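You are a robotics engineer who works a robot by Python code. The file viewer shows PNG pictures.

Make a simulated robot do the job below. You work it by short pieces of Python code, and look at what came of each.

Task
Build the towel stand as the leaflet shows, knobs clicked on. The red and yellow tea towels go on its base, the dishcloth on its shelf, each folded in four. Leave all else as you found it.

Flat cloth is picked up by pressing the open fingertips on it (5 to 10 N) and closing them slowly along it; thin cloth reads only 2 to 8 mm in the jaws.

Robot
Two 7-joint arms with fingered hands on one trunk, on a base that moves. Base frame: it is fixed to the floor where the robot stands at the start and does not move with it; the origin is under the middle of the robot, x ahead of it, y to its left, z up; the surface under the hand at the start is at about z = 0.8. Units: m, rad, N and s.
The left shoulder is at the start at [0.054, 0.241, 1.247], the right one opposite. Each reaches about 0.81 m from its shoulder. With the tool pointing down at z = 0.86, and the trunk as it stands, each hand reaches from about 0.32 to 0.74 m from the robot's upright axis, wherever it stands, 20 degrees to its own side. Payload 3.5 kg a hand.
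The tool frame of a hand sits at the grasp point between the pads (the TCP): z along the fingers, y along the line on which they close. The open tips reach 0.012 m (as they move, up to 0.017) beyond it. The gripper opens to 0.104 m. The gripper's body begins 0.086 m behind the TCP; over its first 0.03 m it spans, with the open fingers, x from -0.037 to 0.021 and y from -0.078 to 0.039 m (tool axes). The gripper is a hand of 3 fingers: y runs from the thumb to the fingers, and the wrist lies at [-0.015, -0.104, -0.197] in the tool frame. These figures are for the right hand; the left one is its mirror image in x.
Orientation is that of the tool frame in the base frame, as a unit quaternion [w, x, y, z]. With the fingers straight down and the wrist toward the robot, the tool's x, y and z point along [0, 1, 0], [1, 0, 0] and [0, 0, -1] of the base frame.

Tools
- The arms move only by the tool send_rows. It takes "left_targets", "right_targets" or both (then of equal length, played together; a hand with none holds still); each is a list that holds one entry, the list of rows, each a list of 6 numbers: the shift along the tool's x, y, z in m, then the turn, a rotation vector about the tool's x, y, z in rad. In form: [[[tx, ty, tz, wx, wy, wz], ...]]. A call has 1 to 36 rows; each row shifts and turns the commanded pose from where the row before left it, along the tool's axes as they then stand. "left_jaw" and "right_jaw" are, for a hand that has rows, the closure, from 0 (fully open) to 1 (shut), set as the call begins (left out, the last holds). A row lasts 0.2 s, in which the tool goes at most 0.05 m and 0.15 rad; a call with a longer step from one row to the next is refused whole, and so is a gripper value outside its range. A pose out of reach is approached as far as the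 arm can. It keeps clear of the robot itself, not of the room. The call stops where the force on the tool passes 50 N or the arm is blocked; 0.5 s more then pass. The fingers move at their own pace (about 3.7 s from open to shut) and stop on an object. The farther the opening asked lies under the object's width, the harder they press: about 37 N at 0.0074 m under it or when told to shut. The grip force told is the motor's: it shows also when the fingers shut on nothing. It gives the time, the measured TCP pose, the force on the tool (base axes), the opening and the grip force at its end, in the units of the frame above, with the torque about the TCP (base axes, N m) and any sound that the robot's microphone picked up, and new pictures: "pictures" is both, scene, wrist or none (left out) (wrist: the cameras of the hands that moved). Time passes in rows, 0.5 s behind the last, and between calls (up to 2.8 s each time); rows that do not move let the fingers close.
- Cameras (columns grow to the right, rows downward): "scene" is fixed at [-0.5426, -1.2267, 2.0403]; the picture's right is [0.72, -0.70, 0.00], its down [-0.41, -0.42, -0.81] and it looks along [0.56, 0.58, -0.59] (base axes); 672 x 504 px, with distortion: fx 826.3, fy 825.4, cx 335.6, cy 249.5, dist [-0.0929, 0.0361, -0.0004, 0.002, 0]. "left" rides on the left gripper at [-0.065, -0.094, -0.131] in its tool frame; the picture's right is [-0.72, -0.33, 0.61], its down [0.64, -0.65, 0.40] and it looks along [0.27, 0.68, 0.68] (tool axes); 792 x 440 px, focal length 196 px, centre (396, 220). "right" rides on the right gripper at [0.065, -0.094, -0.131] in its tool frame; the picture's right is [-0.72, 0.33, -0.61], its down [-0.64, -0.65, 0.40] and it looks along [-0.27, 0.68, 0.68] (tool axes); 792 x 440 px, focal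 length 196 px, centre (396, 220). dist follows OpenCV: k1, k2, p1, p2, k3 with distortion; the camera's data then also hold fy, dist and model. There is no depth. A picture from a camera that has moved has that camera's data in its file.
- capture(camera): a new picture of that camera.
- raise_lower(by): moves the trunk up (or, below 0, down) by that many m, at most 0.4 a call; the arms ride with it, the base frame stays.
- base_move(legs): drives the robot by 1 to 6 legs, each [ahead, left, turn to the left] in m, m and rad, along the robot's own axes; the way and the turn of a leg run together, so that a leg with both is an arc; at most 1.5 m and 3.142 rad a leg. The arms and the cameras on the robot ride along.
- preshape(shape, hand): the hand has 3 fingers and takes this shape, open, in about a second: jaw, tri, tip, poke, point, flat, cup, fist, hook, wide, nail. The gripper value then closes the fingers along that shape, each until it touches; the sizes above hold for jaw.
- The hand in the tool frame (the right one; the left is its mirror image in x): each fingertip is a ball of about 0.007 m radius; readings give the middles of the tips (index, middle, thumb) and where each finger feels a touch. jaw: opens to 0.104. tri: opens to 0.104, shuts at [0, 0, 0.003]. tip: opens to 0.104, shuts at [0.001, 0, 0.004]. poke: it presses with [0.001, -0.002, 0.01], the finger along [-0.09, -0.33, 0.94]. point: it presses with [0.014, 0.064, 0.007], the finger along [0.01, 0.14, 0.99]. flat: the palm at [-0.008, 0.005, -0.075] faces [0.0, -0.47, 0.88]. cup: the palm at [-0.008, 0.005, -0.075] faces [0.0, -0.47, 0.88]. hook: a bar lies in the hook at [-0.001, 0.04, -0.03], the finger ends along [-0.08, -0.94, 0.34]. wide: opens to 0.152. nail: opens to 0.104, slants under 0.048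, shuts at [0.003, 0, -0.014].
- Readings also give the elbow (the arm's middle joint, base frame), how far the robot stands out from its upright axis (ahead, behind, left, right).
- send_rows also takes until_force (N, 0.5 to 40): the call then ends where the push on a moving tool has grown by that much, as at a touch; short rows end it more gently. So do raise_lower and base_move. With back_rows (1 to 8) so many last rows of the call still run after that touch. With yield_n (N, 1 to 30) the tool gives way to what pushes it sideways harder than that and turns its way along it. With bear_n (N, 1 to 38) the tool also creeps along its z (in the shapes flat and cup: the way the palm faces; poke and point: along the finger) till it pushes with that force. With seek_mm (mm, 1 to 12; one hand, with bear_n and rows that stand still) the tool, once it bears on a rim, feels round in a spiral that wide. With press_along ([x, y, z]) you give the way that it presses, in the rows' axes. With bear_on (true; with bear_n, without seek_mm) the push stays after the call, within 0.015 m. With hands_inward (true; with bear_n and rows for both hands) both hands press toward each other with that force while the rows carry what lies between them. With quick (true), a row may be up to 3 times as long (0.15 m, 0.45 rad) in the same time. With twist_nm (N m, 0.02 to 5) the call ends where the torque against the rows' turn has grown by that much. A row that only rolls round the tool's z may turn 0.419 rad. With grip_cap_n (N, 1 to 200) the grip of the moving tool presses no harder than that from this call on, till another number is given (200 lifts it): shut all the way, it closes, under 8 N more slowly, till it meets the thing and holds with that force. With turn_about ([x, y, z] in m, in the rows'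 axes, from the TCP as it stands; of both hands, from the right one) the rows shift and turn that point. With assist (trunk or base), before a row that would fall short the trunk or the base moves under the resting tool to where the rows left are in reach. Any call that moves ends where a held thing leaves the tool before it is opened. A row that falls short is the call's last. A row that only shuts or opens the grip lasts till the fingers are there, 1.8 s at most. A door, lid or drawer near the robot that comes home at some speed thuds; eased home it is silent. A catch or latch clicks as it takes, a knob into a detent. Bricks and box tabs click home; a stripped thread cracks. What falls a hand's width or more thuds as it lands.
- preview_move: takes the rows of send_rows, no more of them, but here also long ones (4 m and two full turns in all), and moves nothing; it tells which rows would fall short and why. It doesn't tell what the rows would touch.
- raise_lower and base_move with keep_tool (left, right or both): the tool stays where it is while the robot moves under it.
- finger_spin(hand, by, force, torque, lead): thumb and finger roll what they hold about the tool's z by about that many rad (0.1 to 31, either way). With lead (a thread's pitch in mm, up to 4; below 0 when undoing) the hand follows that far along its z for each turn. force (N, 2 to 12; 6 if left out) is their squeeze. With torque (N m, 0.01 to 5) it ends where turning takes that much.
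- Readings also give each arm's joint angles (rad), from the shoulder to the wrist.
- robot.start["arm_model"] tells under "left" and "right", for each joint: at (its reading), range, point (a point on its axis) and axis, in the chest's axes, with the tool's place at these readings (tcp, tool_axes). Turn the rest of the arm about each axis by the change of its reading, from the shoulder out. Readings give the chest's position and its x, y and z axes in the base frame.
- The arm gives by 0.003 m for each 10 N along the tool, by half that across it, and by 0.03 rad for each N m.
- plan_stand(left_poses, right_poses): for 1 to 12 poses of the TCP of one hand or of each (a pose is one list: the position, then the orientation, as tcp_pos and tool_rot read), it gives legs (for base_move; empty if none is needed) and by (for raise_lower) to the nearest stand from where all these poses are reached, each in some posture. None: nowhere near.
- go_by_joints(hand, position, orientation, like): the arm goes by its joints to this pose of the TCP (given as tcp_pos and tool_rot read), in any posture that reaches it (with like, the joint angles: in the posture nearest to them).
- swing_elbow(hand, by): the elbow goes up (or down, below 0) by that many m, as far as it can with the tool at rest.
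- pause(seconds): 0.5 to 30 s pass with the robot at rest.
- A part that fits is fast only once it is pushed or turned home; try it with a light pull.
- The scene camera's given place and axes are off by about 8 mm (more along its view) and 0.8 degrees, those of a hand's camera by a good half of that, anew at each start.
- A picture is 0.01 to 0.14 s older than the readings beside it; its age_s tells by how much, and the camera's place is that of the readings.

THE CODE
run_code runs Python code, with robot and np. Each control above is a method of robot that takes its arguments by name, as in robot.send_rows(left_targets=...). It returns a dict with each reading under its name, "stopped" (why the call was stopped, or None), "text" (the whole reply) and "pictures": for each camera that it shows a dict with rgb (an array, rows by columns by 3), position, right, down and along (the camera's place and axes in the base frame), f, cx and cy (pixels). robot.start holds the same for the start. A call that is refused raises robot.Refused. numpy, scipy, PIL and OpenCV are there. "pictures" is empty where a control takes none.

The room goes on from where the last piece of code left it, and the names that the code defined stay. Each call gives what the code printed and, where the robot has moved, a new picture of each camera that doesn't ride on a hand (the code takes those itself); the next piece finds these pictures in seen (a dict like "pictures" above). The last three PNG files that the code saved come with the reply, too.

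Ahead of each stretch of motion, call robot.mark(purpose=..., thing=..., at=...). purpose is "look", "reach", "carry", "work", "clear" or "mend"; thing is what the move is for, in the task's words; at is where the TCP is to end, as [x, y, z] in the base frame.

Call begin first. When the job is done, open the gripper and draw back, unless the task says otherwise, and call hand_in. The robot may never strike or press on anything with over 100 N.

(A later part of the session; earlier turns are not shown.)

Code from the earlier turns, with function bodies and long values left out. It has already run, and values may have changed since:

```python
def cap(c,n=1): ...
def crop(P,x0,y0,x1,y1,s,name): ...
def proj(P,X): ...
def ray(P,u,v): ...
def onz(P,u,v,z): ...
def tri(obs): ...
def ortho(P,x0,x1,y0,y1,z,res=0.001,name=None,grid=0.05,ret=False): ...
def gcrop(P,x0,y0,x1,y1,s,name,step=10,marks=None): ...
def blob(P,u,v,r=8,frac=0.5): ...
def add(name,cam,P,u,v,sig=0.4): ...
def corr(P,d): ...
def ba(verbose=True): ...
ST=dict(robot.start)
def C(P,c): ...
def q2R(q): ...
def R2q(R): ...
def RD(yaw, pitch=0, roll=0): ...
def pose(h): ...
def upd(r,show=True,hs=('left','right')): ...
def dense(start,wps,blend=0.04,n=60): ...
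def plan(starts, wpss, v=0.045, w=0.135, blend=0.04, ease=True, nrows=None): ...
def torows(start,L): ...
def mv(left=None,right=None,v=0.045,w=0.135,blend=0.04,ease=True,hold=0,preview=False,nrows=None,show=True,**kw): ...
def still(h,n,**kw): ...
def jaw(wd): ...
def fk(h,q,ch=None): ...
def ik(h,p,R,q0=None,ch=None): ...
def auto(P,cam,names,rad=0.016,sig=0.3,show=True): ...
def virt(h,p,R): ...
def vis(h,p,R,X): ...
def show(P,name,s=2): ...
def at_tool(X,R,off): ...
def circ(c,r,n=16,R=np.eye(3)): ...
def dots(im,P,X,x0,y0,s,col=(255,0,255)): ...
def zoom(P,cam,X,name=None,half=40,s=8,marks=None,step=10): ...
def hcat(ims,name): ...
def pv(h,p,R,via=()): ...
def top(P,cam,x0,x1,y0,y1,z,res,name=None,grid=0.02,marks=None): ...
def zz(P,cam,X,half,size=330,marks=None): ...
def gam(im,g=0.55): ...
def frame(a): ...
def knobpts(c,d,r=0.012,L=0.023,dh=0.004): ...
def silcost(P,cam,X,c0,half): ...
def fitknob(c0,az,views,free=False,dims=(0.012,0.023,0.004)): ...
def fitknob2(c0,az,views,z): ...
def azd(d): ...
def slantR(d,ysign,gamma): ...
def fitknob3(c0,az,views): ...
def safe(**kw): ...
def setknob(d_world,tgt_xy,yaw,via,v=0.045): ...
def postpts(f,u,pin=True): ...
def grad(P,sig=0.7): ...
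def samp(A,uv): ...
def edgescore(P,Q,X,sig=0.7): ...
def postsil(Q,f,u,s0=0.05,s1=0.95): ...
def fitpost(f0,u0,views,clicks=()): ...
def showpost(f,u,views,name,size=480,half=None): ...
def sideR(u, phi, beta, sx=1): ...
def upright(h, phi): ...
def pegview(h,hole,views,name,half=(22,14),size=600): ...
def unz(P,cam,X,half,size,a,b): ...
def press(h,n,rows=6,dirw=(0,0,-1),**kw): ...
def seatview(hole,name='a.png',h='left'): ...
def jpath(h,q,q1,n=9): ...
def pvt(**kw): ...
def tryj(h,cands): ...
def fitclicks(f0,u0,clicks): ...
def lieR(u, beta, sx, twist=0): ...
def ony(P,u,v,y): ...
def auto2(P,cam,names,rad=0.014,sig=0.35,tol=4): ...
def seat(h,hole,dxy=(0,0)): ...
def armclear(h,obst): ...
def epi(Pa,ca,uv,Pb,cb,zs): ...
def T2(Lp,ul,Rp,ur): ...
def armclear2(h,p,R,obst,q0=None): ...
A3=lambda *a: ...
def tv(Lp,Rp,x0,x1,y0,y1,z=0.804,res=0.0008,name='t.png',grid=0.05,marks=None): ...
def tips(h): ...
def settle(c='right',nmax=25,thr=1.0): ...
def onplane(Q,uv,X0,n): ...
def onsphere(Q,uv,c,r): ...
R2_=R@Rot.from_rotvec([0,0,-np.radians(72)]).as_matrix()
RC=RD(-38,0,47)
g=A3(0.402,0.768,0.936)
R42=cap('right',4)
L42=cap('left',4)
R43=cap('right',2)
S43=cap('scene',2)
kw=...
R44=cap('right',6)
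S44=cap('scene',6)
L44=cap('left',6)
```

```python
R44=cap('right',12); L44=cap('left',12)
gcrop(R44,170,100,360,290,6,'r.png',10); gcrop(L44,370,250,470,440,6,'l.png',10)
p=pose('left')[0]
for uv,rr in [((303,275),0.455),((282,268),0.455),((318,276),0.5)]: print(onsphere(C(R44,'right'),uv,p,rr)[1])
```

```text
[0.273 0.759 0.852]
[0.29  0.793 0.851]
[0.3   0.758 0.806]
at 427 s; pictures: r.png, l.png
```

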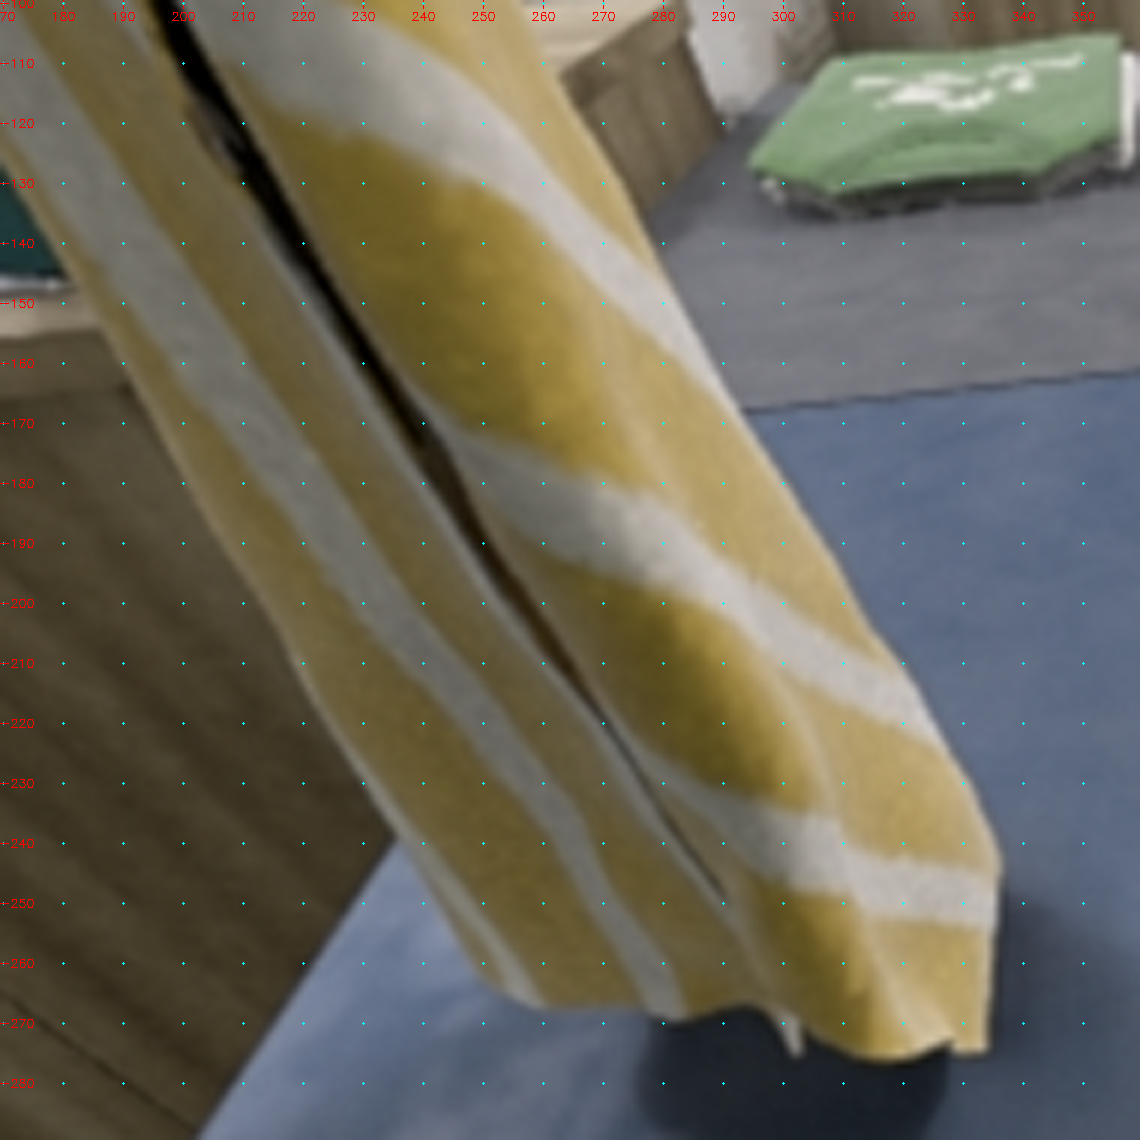

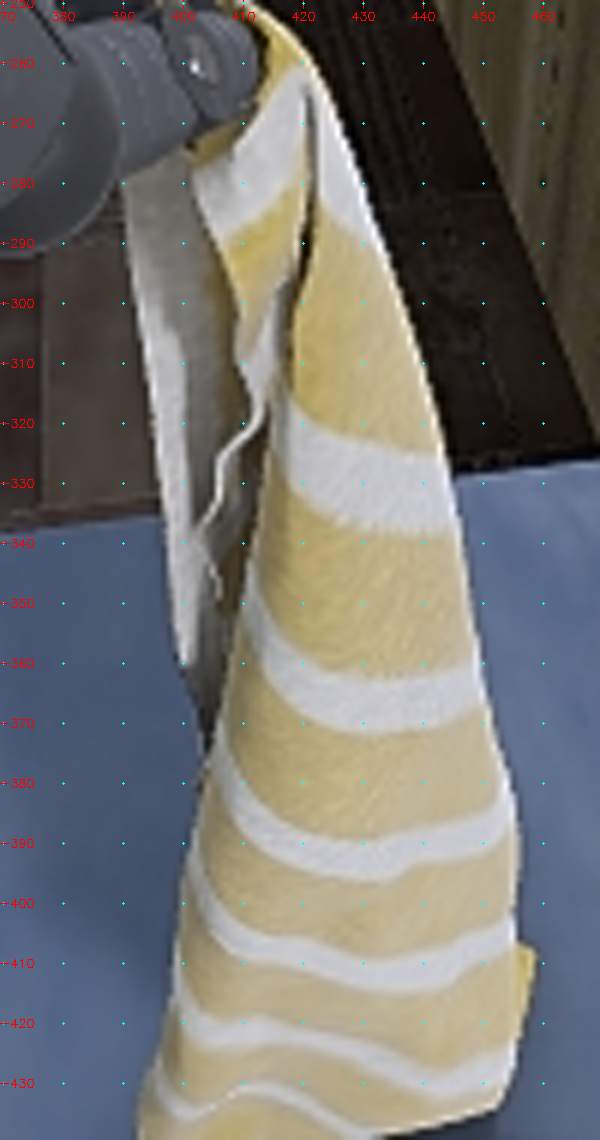

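```python
robot.mark(purpose="mend",thing="yellow tea towel",at=[0.31,0.78,1.46])
r=upd(robot.raise_lower(by=0.085))
kw=dict(left=[(A3(0.31,0.78,1.465),R2_)],right=[(A3(0.26,0.64,0.97),RD(-40,0,68))],v=0.025)
print(pvt(**kw))
r=safe(**kw)
settle('right')
R45=cap('right',6); S45=cap('scene',6); L45=cap('left',6); show(R45,'r.png',1.6); show(L45,'l.png',1.6); gcrop(S45,0,0,200,240,4,'s.png',20)
print(ST['chest position'],ST['right_joint angles'])
```

```text
t 428.6 stopped: None
  left [0.305  0.774  1.3889] yaw 105.8 z [ 0.54  0.31 -0.78] F [0.5, 0.3, 0.3] w 0.0037 g 25.1
  right [0.2108 0.6286 1.0344] yaw -25.1 z [ 0.3   0.63 -0.72] F [0.8, 1.6, 0.2] w 0.0321 g 0.1
6: every row is in reach
t 430.9 stopped: None
  left [0.3091 0.7803 1.4665] yaw 105.7 z [ 0.54  0.31 -0.78] F [0.9, 0.7, -0.4] w 0.0037 g 24.9
  right [0.2598 0.641  0.9702] yaw -39.9 z [ 0.59  0.71 -0.37] F [0.5, 2.0, 1.6] w 0.0321 g 0.1
  | left joints allow a turn about the tool's z of: [4.014, 0.0] | right joints allow a turn about the tool's z of: [0.349, -0.524]
settled after 2 t None 0
[-0.1993, 0.6773, 1.3285] [-0.077, 0.035, -0.459, 1.82, -0.572, -0.499, 1.906]
at 431 s; pictures: scene, r.png, l.png, s.png
```

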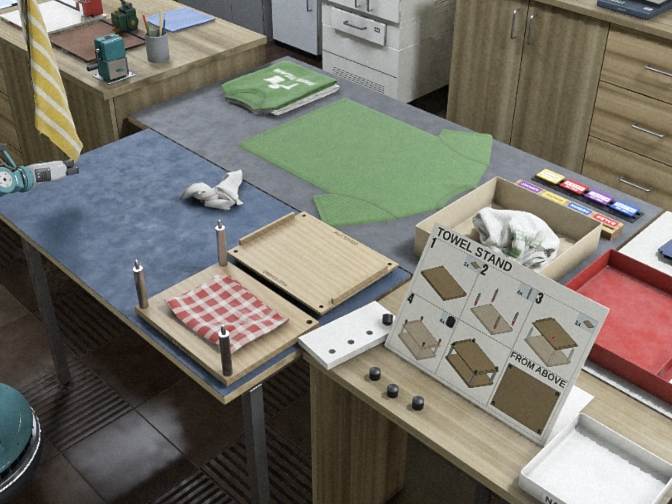

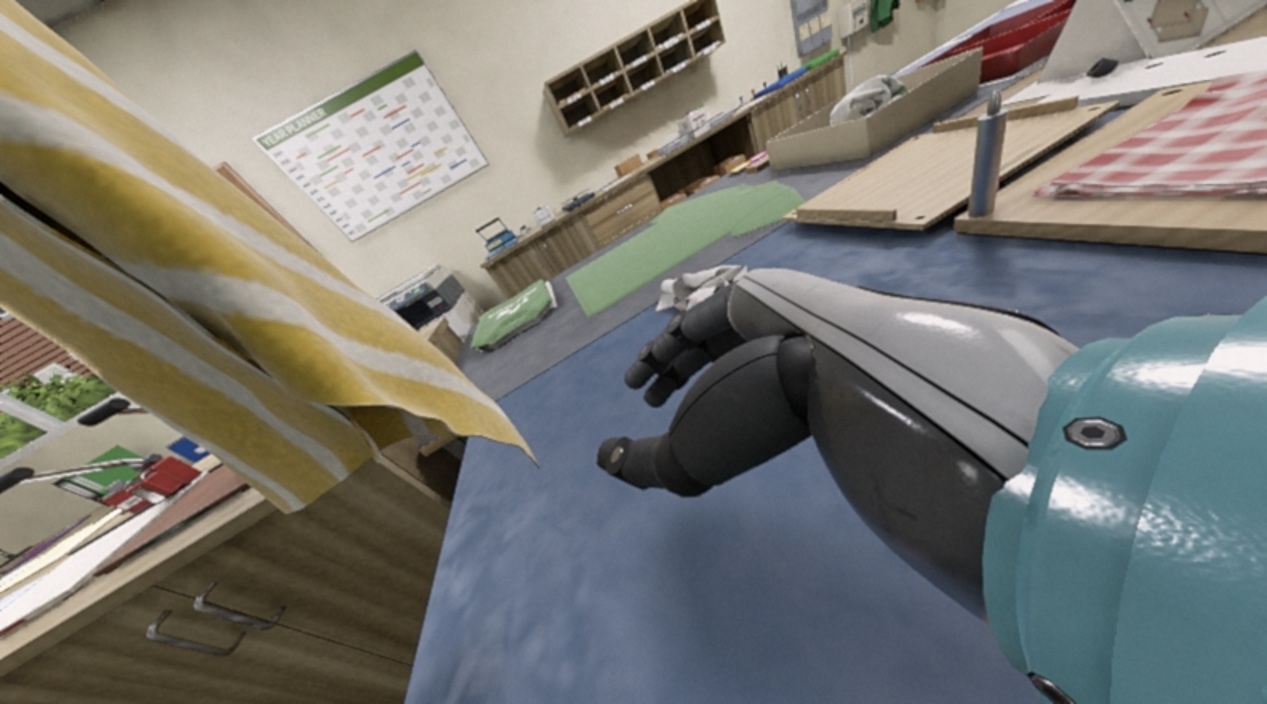

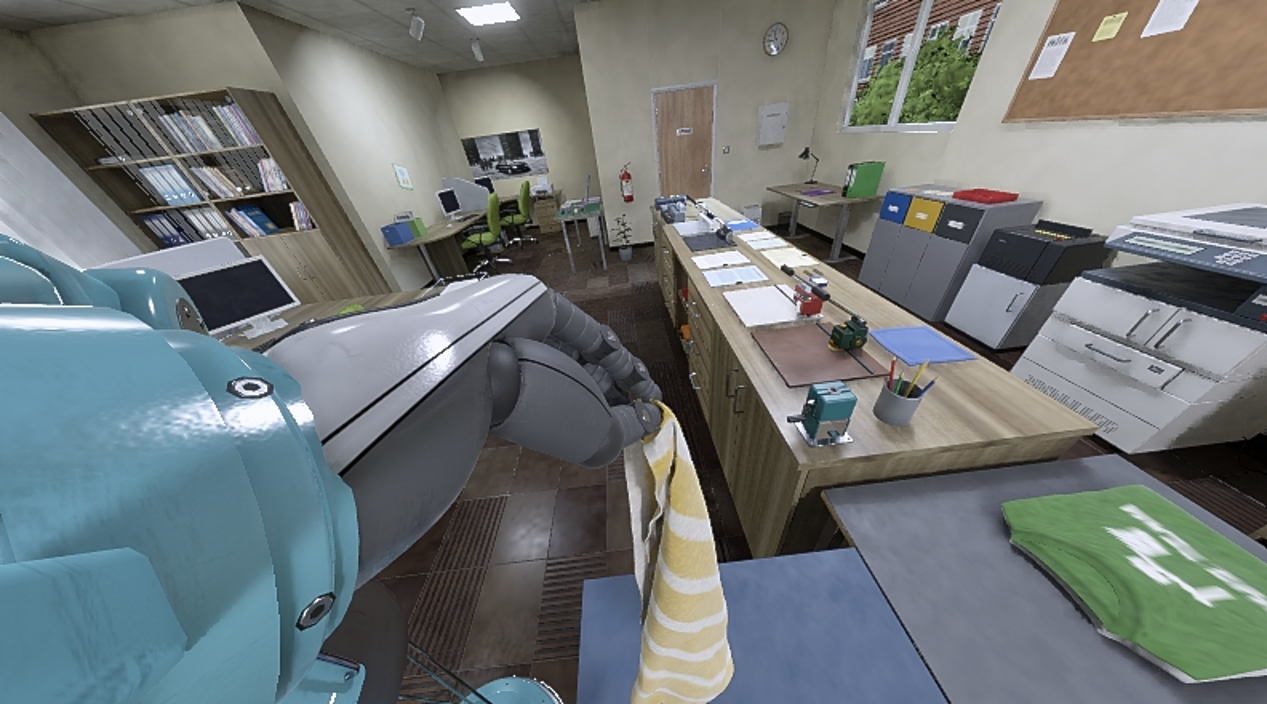

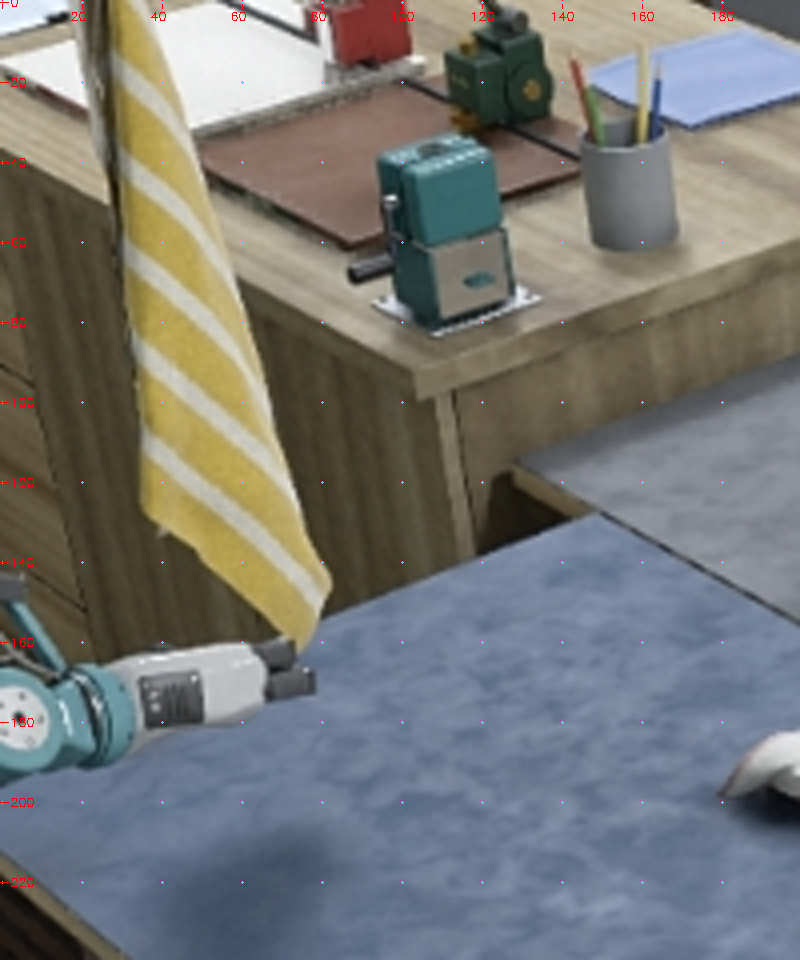

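```python
import inspect
print(pose('left'),pose('right'))
```

```text
(array([0.3091, 0.7803, 1.4665]), array([[-0.7980203 , -0.26561016,  0.54093886],
       [-0.10617807,  0.94555817,  0.30764585],
       [-0.59320302,  0.18807179, -0.78277658]])) (array([0.2598, 0.641 , 0.9702]), array([[ 0.24104924,  0.76688322,  0.59479861],
       [ 0.28431284, -0.64178149,  0.71223783],
       [ 0.92793398, -0.0025755 , -0.37273569]]))
at 431 s; pictures: none, as the robot has not moved
```

```python
R46=cap('right',3); L46=cap('left',3); S46=cap('scene',3)
show(R46,'a.png',2); show(L46,'b.png',2); show(S46,'c.png',2)
```

```text
at 431 s; pictures: a.png, b.png, c.png
```

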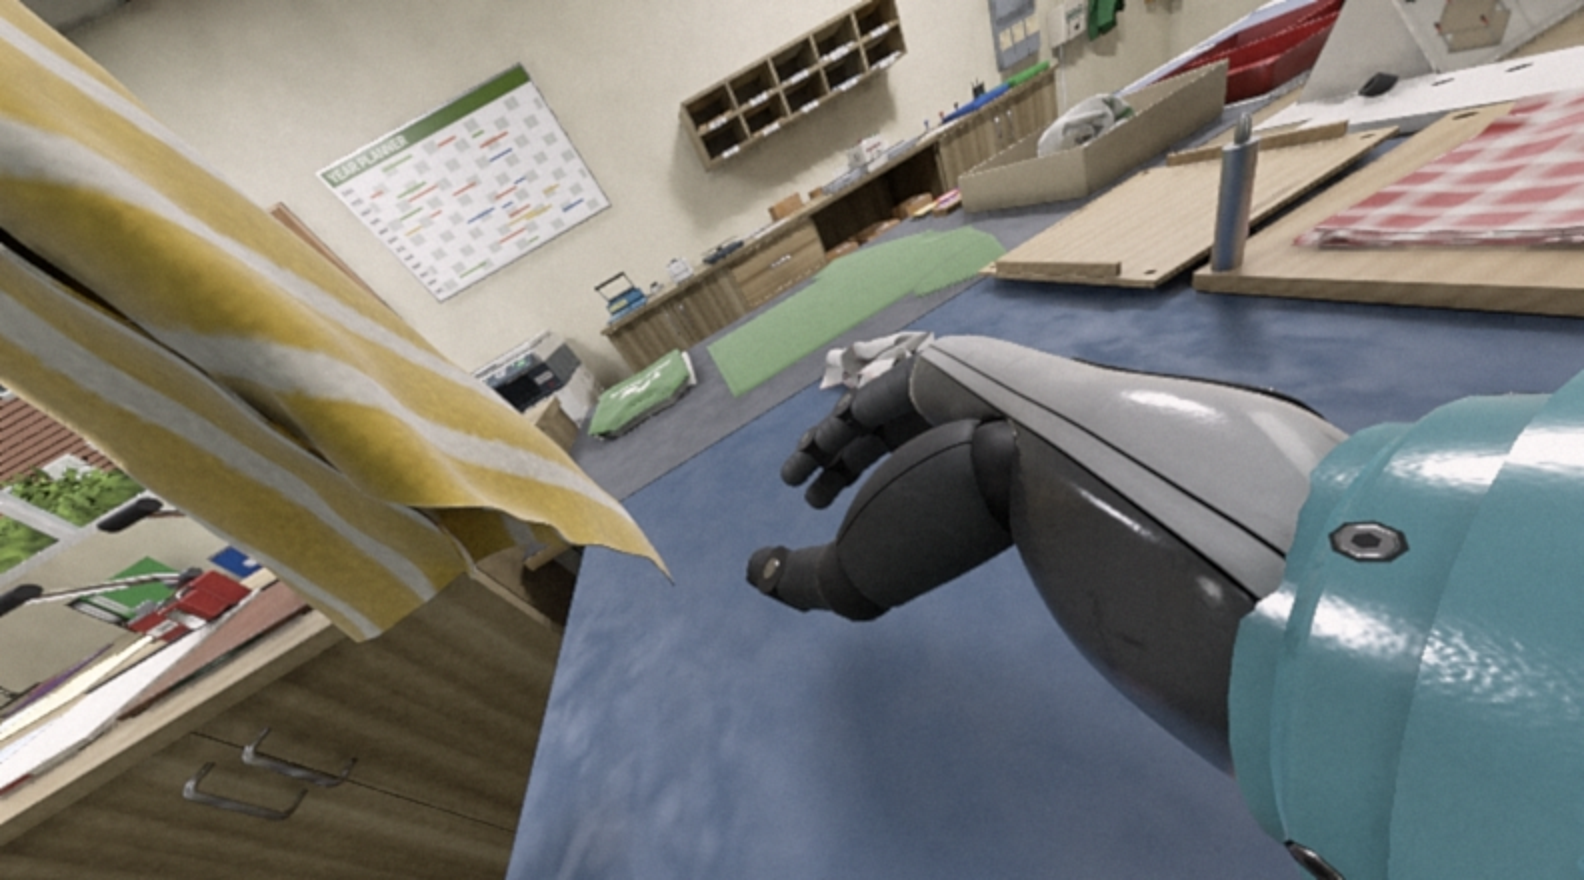

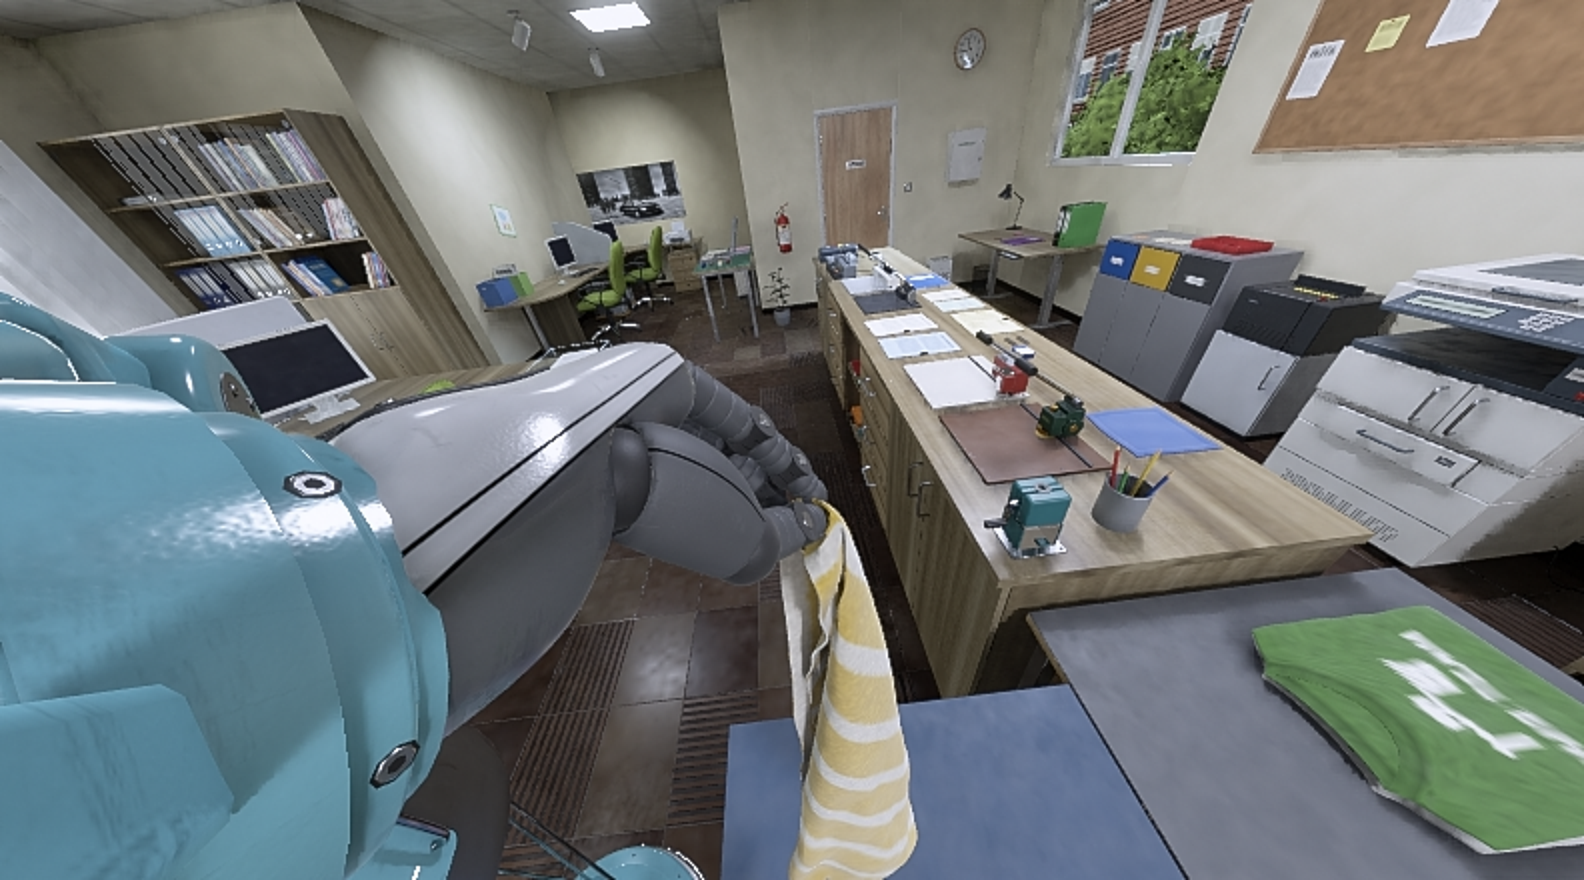

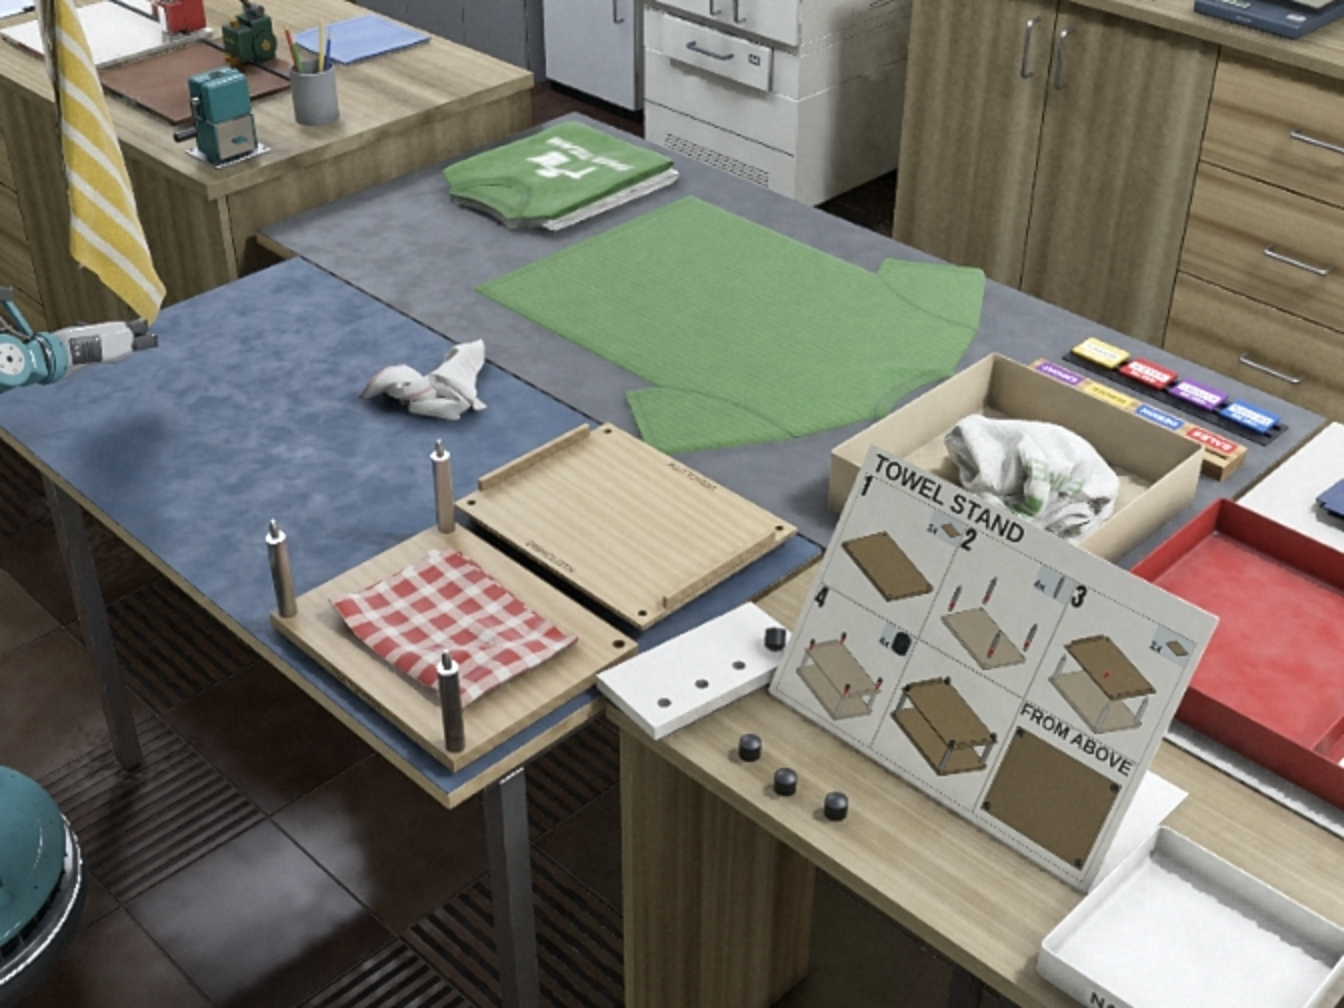

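```python
gcrop(R46,200,180,400,330,6,'a.png'); gcrop(S46,20,100,110,190,10,'b.png')
QR=C(R46,'right'); QS=C(S46,'scene')
for t in [0.18,0.2,0.22,0.24,0.26,0.28,0.30]:
    d=ray(QR,336.5,291); d/=np.linalg.norm(d); X=QR['position']+d*t
    print(t,np.round(X,3),np.round(proj(QS,X)[0][0],1), round(np.linalg.norm(X-pose('left')[0]),3))
print(QR['position'])
```

```text
0.18 [0.259 0.697 0.973] [ 48.6 156.5] 0.503
0.2 [0.274 0.705 0.961] [ 52.9 157.5] 0.512
0.22 [0.288 0.712 0.95 ] [ 57.1 158.5] 0.522
0.24 [0.303 0.72  0.938] [ 61.2 159.4] 0.532
0.26 [0.317 0.727 0.927] [ 65.3 160.4] 0.543
0.28 [0.331 0.735 0.915] [ 69.3 161.3] 0.554
0.3 [0.346 0.742 0.903] [ 73.2 162.2] 0.566
[0.12915093 0.62892048 1.07697544]
at 431 s; pictures: a.png, b.png
```

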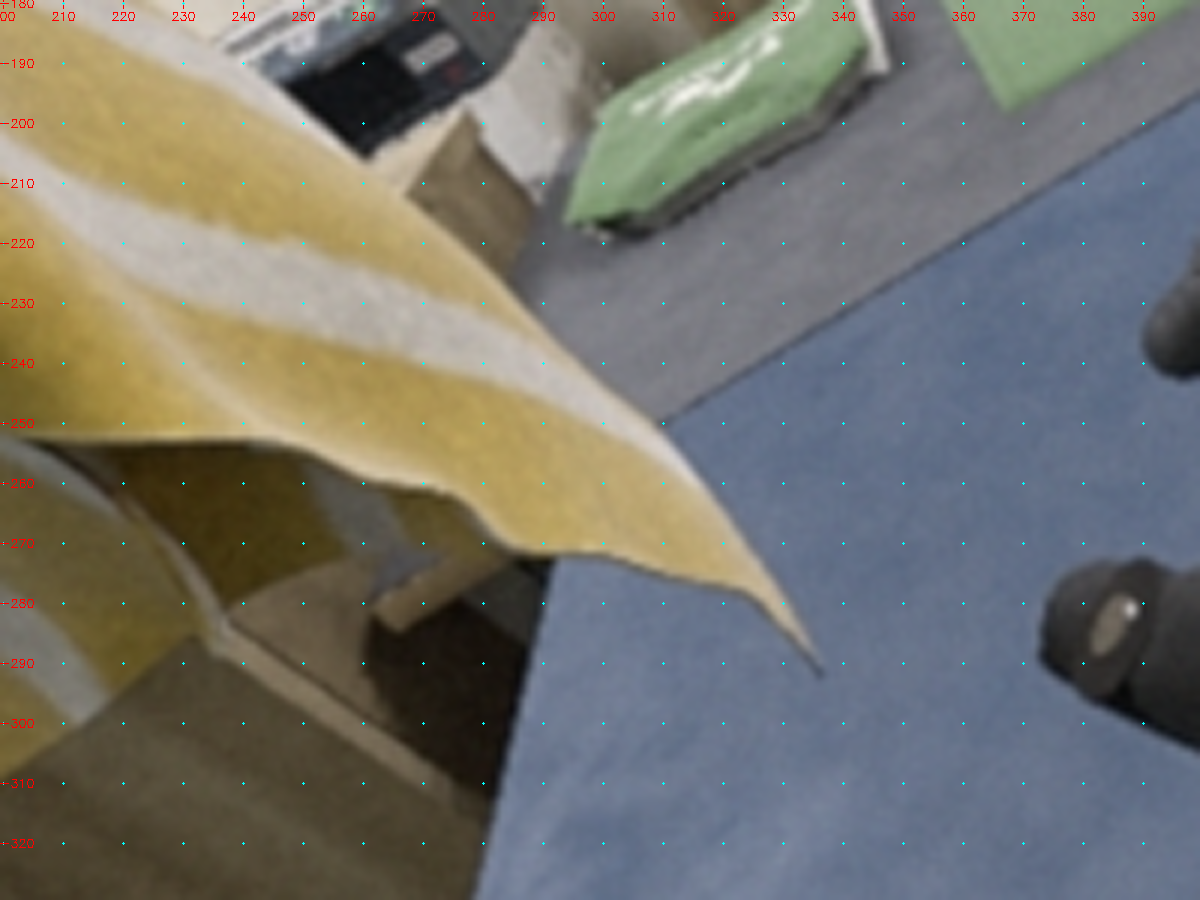

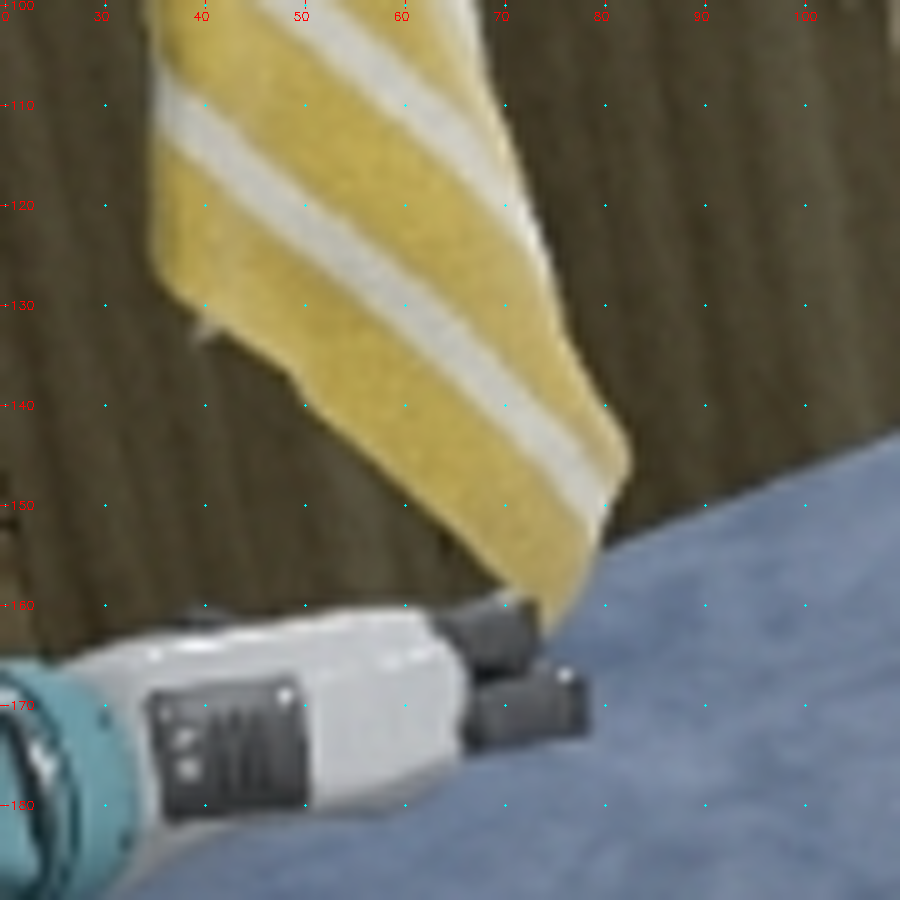

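```python
X0,e=tri([(QR,336.5,291.5),(QS,74,163.5)]); print(X0,e)
X1,e=tri([(QR,314,257),(QS,79.5,152)]); print(X1,e, np.linalg.norm(X1-X0))
# long hem: scene polyline
hemS=np.array([(74,163.5),(70,158),(60,149),(51,140),(48,136),(40,131),(35,127)],float)
def match(uv):
    d=ray(QR,*uv); d/=np.linalg.norm(d); best=None
    for t in np.arange(0.12,0.4,0.001):
        X=QR['position']+d*t; q=proj(QS,X)[0][0]
        dm=min(np.linalg.norm(q-(a+(b-a)*np.clip((q-a)@(b-a)/((b-a)@(b-a)),0,1))) for a,b in zip(hemS[:-1],hemS[1:]))
        if best is None or dm<best[0]: best=(dm,X,q)
    return best
for uv in [(325,279),(312,276),(300,272),(286,271),(275,262),(258,258),(245,253),(220,253)]:
    b=match(uv); print(uv,round(b[0],2),np.round(b[1],3),np.round(b[2],1))
```

```text
[0.3491757  0.7446123  0.89838967] [array([0.6, 0.7]), array([ 0.1, -0.4])]
[0.37062608 0.73968676 0.94150048] [array([7.6, 4.7]), array([-0.4, -4.3])] 0.048403733563925494
(325, 279) 0.02 [0.319 0.728 0.948] [ 64.6 153.1]
(312, 276) 0.07 [0.307 0.729 0.968] [ 59.1 148. ]
(300, 272) 0.06 [0.297 0.728 0.986] [ 54.7 143.8]
(286, 271) 0.04 [0.291 0.732 0.997] [ 51.2 140.2]
(275, 262) 0.06 [0.283 0.727 1.014] [ 48.2 136.4]
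(258, 258) 0.08 [0.27  0.726 1.028] [ 43.5 133.2]
(245, 253) 0.08 [0.261 0.722 1.039] [ 40.1 131.2]
(220, 253) 0.01 [0.255 0.728 1.049] [ 36.2 128. ]
at 431 s; pictures: none, as the robot has not moved
```

```python
hl=np.array([0.319,0.728,0.948])-X0; hl/=np.linalg.norm(hl)
for uv in [(79.5,152),(82.5,145),(78,158)]:
    d=ray(QS,*uv); d/=np.linalg.norm(d)
    t=((X0-QS['position'])@hl)/(d@hl); X=QS['position']+d*t
    print(uv,'perp sol',np.round(X,3),np.round(np.linalg.norm(X-X0),3),np.round(proj(QR,X)[0][0],1), 'apex dist',np.linalg.norm(X-pose('left')[0]).round(3))
    t0=(X0-QS['position'])@d
    for dt in (-0.04,-0.02,0,0.02,0.04):
        X=QS['position']+d*(t0+dt); print('   ',dt,np.round(X,3),np.round(np.linalg.norm(X-X0),3),np.round(np.degrees(np.arccos((X-X0)@hl/np.linalg.norm(X-X0)))),np.round(proj(QR,X)[0][0],1))
```

```text
(79.5, 152) perp sol [0.377 0.756 0.919] 0.036 [321.9 274.7] apex dist 0.552
    -0.04 [0.358 0.715 0.942] 0.053 42.0 [336.7 257.6]
    -0.02 [0.366 0.732 0.933] 0.04 54.0 [330.4 264.8]
    0 [0.373 0.748 0.924] 0.035 77.0 [324.7 271.5]
    0.02 [0.381 0.764 0.914] 0.04 101.0 [319.3 277.7]
    0.04 [0.388 0.78  0.905] 0.053 116.0 [314.3 283.5]
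(82.5, 145) perp sol [0.394 0.764 0.932] 0.059 [312.3 265.1] apex dist 0.541
    -0.04 [0.372 0.718 0.958] 0.069 49.0 [328.2 244.9]
    -0.02 [0.379 0.734 0.949] 0.06 61.0 [322.3 252.4]
    0 [0.387 0.75  0.94 ] 0.056 76.0 [316.8 259.4]
    0.02 [0.395 0.766 0.931] 0.06 92.0 [311.7 265.8]
    0.04 [0.402 0.782 0.922] 0.069 105.0 [307.  271.8]
(78, 158) perp sol [0.364 0.746 0.908] 0.018 [332.  281.2] apex dist 0.562
    -0.04 [0.349 0.712 0.928] 0.044 41.0 [345.2 267.2]
    -0.02 [0.356 0.728 0.919] 0.027 49.0 [338.7 274.1]
    0 [0.364 0.744 0.909] 0.018 84.0 [332.7 280.5]
    0.02 [0.371 0.76  0.9  ] 0.027 121.0 [327.1 286.5]
    0.04 [0.378 0.777 0.891] 0.044 132.0 [321.9 292. ]
at 431 s; pictures: none, as the robot has not moved
```

```python
gcrop(R46,0,60,300,340,4,'a.png',20); gcrop(L46,360,230,500,440,5,'b.png',20)
hs=np.array([0.377,0.756,0.919])-X0; hs/=np.linalg.norm(hs)
G=X0+0.018*(hl+hs); n=np.cross(hl,hs); print(G,n,np.degrees(np.arctan2(n[1],n[0])))
for yaw,roll in [(-45,85),(-55,88),(-60,90),(-50,95)]:
    Rg=RD(yaw,0,roll); pre=G-0.06*Rg[:,2]
    print(yaw,roll); mv(right=[(pre,Rg),(G,Rg)],preview=True)
```

```text
[0.35392252 0.74528476 0.92335282] [-0.41214394  0.90952032  0.05386967] 114.3773855839047
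-45 85
6 rows: right hand would fall short: row 3, 4, 5, 6 (row 3: joint 7 at its end (1 is at the shoulder); short by 0.011 m and 0.035 rad; the last pose is in reach with the trunk moved by -0.05 m; with assist the robot looks for a place from which the rows are in reach)
right fingertips at the last pose, as now bent (base frame): [[0.374, 0.732, 0.929], [0.373, 0.731, 0.913], [0.339, 0.764, 0.923]]
-55 88
7 rows: right hand would fall short: row 3, 4, 5, 6, 7 (row 3: joint 7 at its end (1 is at the shoulder); short by 0.003 m and 0.017 rad; the last pose is in reach with the trunk moved by -0.1 m; with assist the robot looks for a place from which the rows are in reach)
right fingertips at the last pose, as now bent (base frame): [[0.371, 0.728, 0.93], [0.37, 0.728, 0.913], [0.343, 0.766, 0.924]]
-60 90
7 rows: right hand would fall short: row 3, 4, 5, 6, 7 (row 3: joint 7 at its end (1 is at the shoulder); short by 0.006 m and 0.035 rad; the last pose is in reach with the trunk moved by -0.1 m; with assist the robot looks for a place from which the rows are in reach)
right fingertips at the last pose, as now bent (base frame): [[0.369, 0.727, 0.93], [0.369, 0.727, 0.913], [0.345, 0.767, 0.924]]
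-50 95
7 rows: right hand would fall short: row 3, 4, 5, 6, 7 (row 3: joint 7 at its end (1 is at the shoulder); short by 0.012 m and 0.07 rad; the last pose is in reach with the trunk moved by -0.1 m; with assist the robot looks for a place from which the rows are in reach)
right fingertips at the last pose, as now bent (base frame): [[0.372, 0.729, 0.93], [0.373, 0.73, 0.913], [0.341, 0.765, 0.924]]
at 431 s; pictures: scene, a.png, b.png
```

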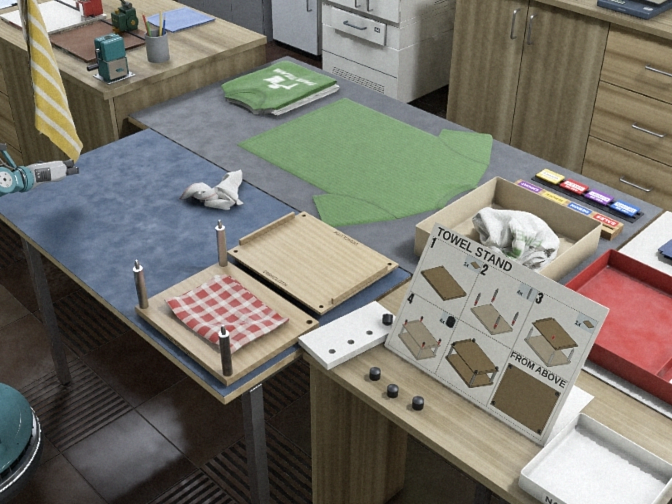

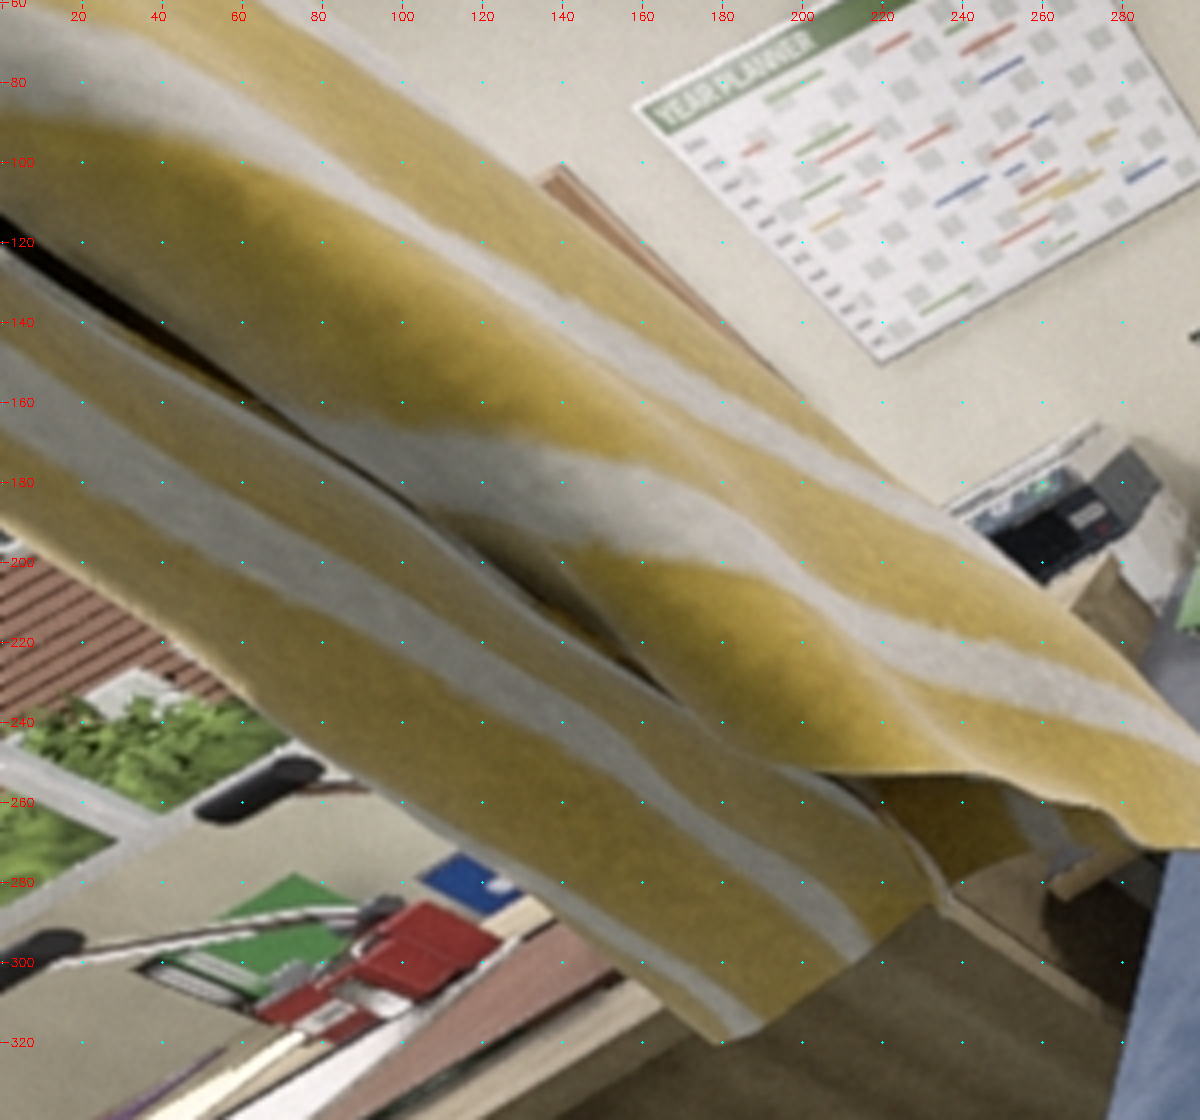

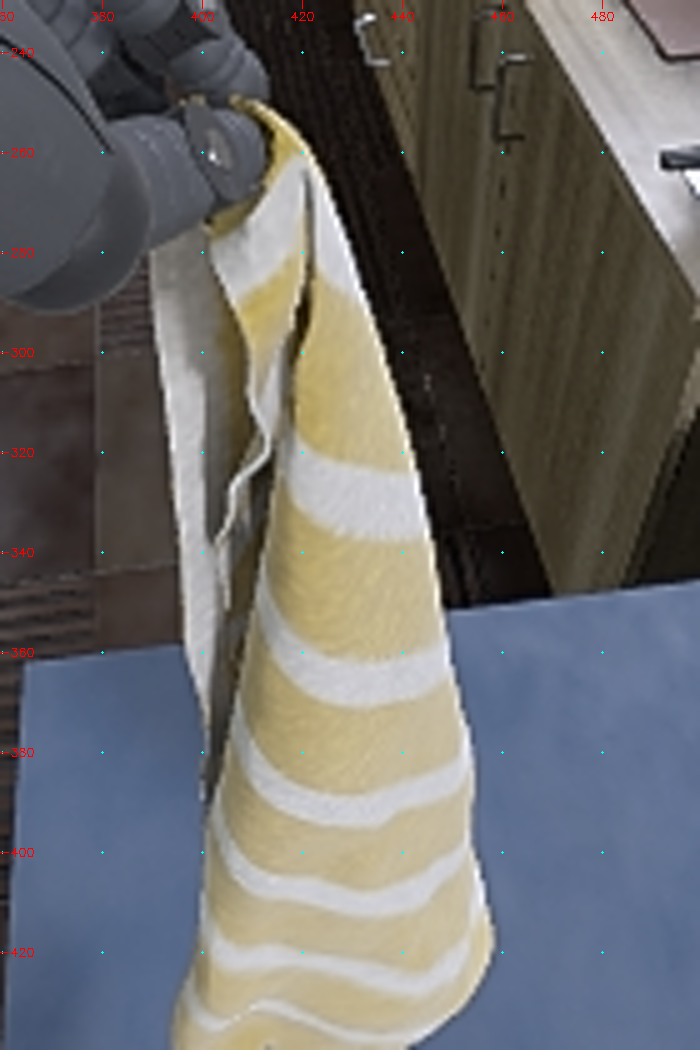

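```python
print(ST['right_joints'] if 'right_joints' in ST else [k for k in ST])
for yaw,pitch,roll in [(-50,0,76),(-55,0,80),(-60,0,82),(-55,10,82),(-55,-10,82)]:
    Rg=RD(yaw,pitch,roll); pre=G-0.05*Rg[:,2]
    print(yaw,pitch,roll); mv(right=[(pre,Rg),(G,Rg)],preview=True)
```

```text
['stopped', 'text', 'time', 'left_tcp_pos', 'left_tool_rot', 'left_wrist_force', 'left_ft_torque', 'left_width', 'left_grip_force', 'left_shape', 'left_fingertips', 'left_joint angles', 'left_elbow', 'right_tcp_pos', 'right_tool_rot', 'right_wrist_force', 'right_ft_torque', 'right_width', 'right_grip_force', 'right_shape', 'right_fingertips', 'right_joint angles', 'right_elbow', 'trunk travel left (down, up)', 'robot x, y, heading', 'stands out', 'chest position', 'chest axes', 'pictures', 'arm_model', "left joints allow a turn about the tool's z of", "right joints allow a turn about the tool's z of", 'left_mean force', 'right_mean force', 'right_touch', 'heard', 'right hand out of reach, approached as far as the arm can', 'stopped in row 4 (right hand)', 'stopped in row 3 (right hand)', 'stopped in row 5 (right hand)', 'left_touch', 'stopped in row 1 (left hand)', 'stopped in row 8 (left hand)', 'stopped in row 6 (right hand)', 'stopped in row 4 (left hand)']
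-50 0 76
5 rows: right hand would fall short: row 4, 5 (row 4: joint 7 at its end (1 is at the shoulder); short by 0.022 m and 0.017 rad; the last pose is in reach with the trunk moved by -0.05 m; with assist the robot looks for a place from which the rows are in reach)
right fingertips at the last pose, as now bent (base frame): [[0.373, 0.731, 0.929], [0.37, 0.728, 0.912], [0.341, 0.765, 0.923]]
-55 0 80
6 rows: right hand would fall short: row 4, 5, 6 (row 4: the arm would meet the robot's body; short by 0.025 m and 0.052 rad; the last pose is in reach with the trunk moved by -0.05 m; with assist the robot looks for a place from which the rows are in reach)
right fingertips at the last pose, as now bent (base frame): [[0.371, 0.729, 0.929], [0.369, 0.727, 0.912], [0.343, 0.766, 0.923]]
-60 0 82
6 rows: right hand would fall short: row 4, 5, 6 (row 4: joint 7 at its end (1 is at the shoulder); short by 0.032 m and 0.105 rad; the last pose is in reach with the trunk moved by -0.1 m; with assist the robot looks for a place from which the rows are in reach)
right fingertips at the last pose, as now bent (base frame): [[0.37, 0.727, 0.929], [0.368, 0.726, 0.912], [0.345, 0.767, 0.923]]
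-55 10 82
6 rows: right hand would fall short: row 3, 4, 5, 6 (row 3: joint 7 at its end (1 is at the shoulder); short by 0.004 m and 0.017 rad; the last pose is in reach with the trunk moved by -0.1 m; with assist the robot looks for a place from which the rows are in reach)
right fingertips at the last pose, as now bent (base frame): [[0.37, 0.73, 0.933], [0.37, 0.726, 0.917], [0.343, 0.766, 0.919]]
-55 -10 82
6 rows: right hand would fall short: row 4, 5, 6 (row 4: joint 7 at its end (1 is at the shoulder); short by 0.022 m and 0.07 rad; another posture of the arm reaches the last pose; with assist the robot looks for a place from which the rows are in reach)
right fingertips at the last pose, as now bent (base frame): [[0.372, 0.728, 0.925], [0.368, 0.729, 0.909], [0.343, 0.766, 0.928]]
at 431 s; pictures: scene
```

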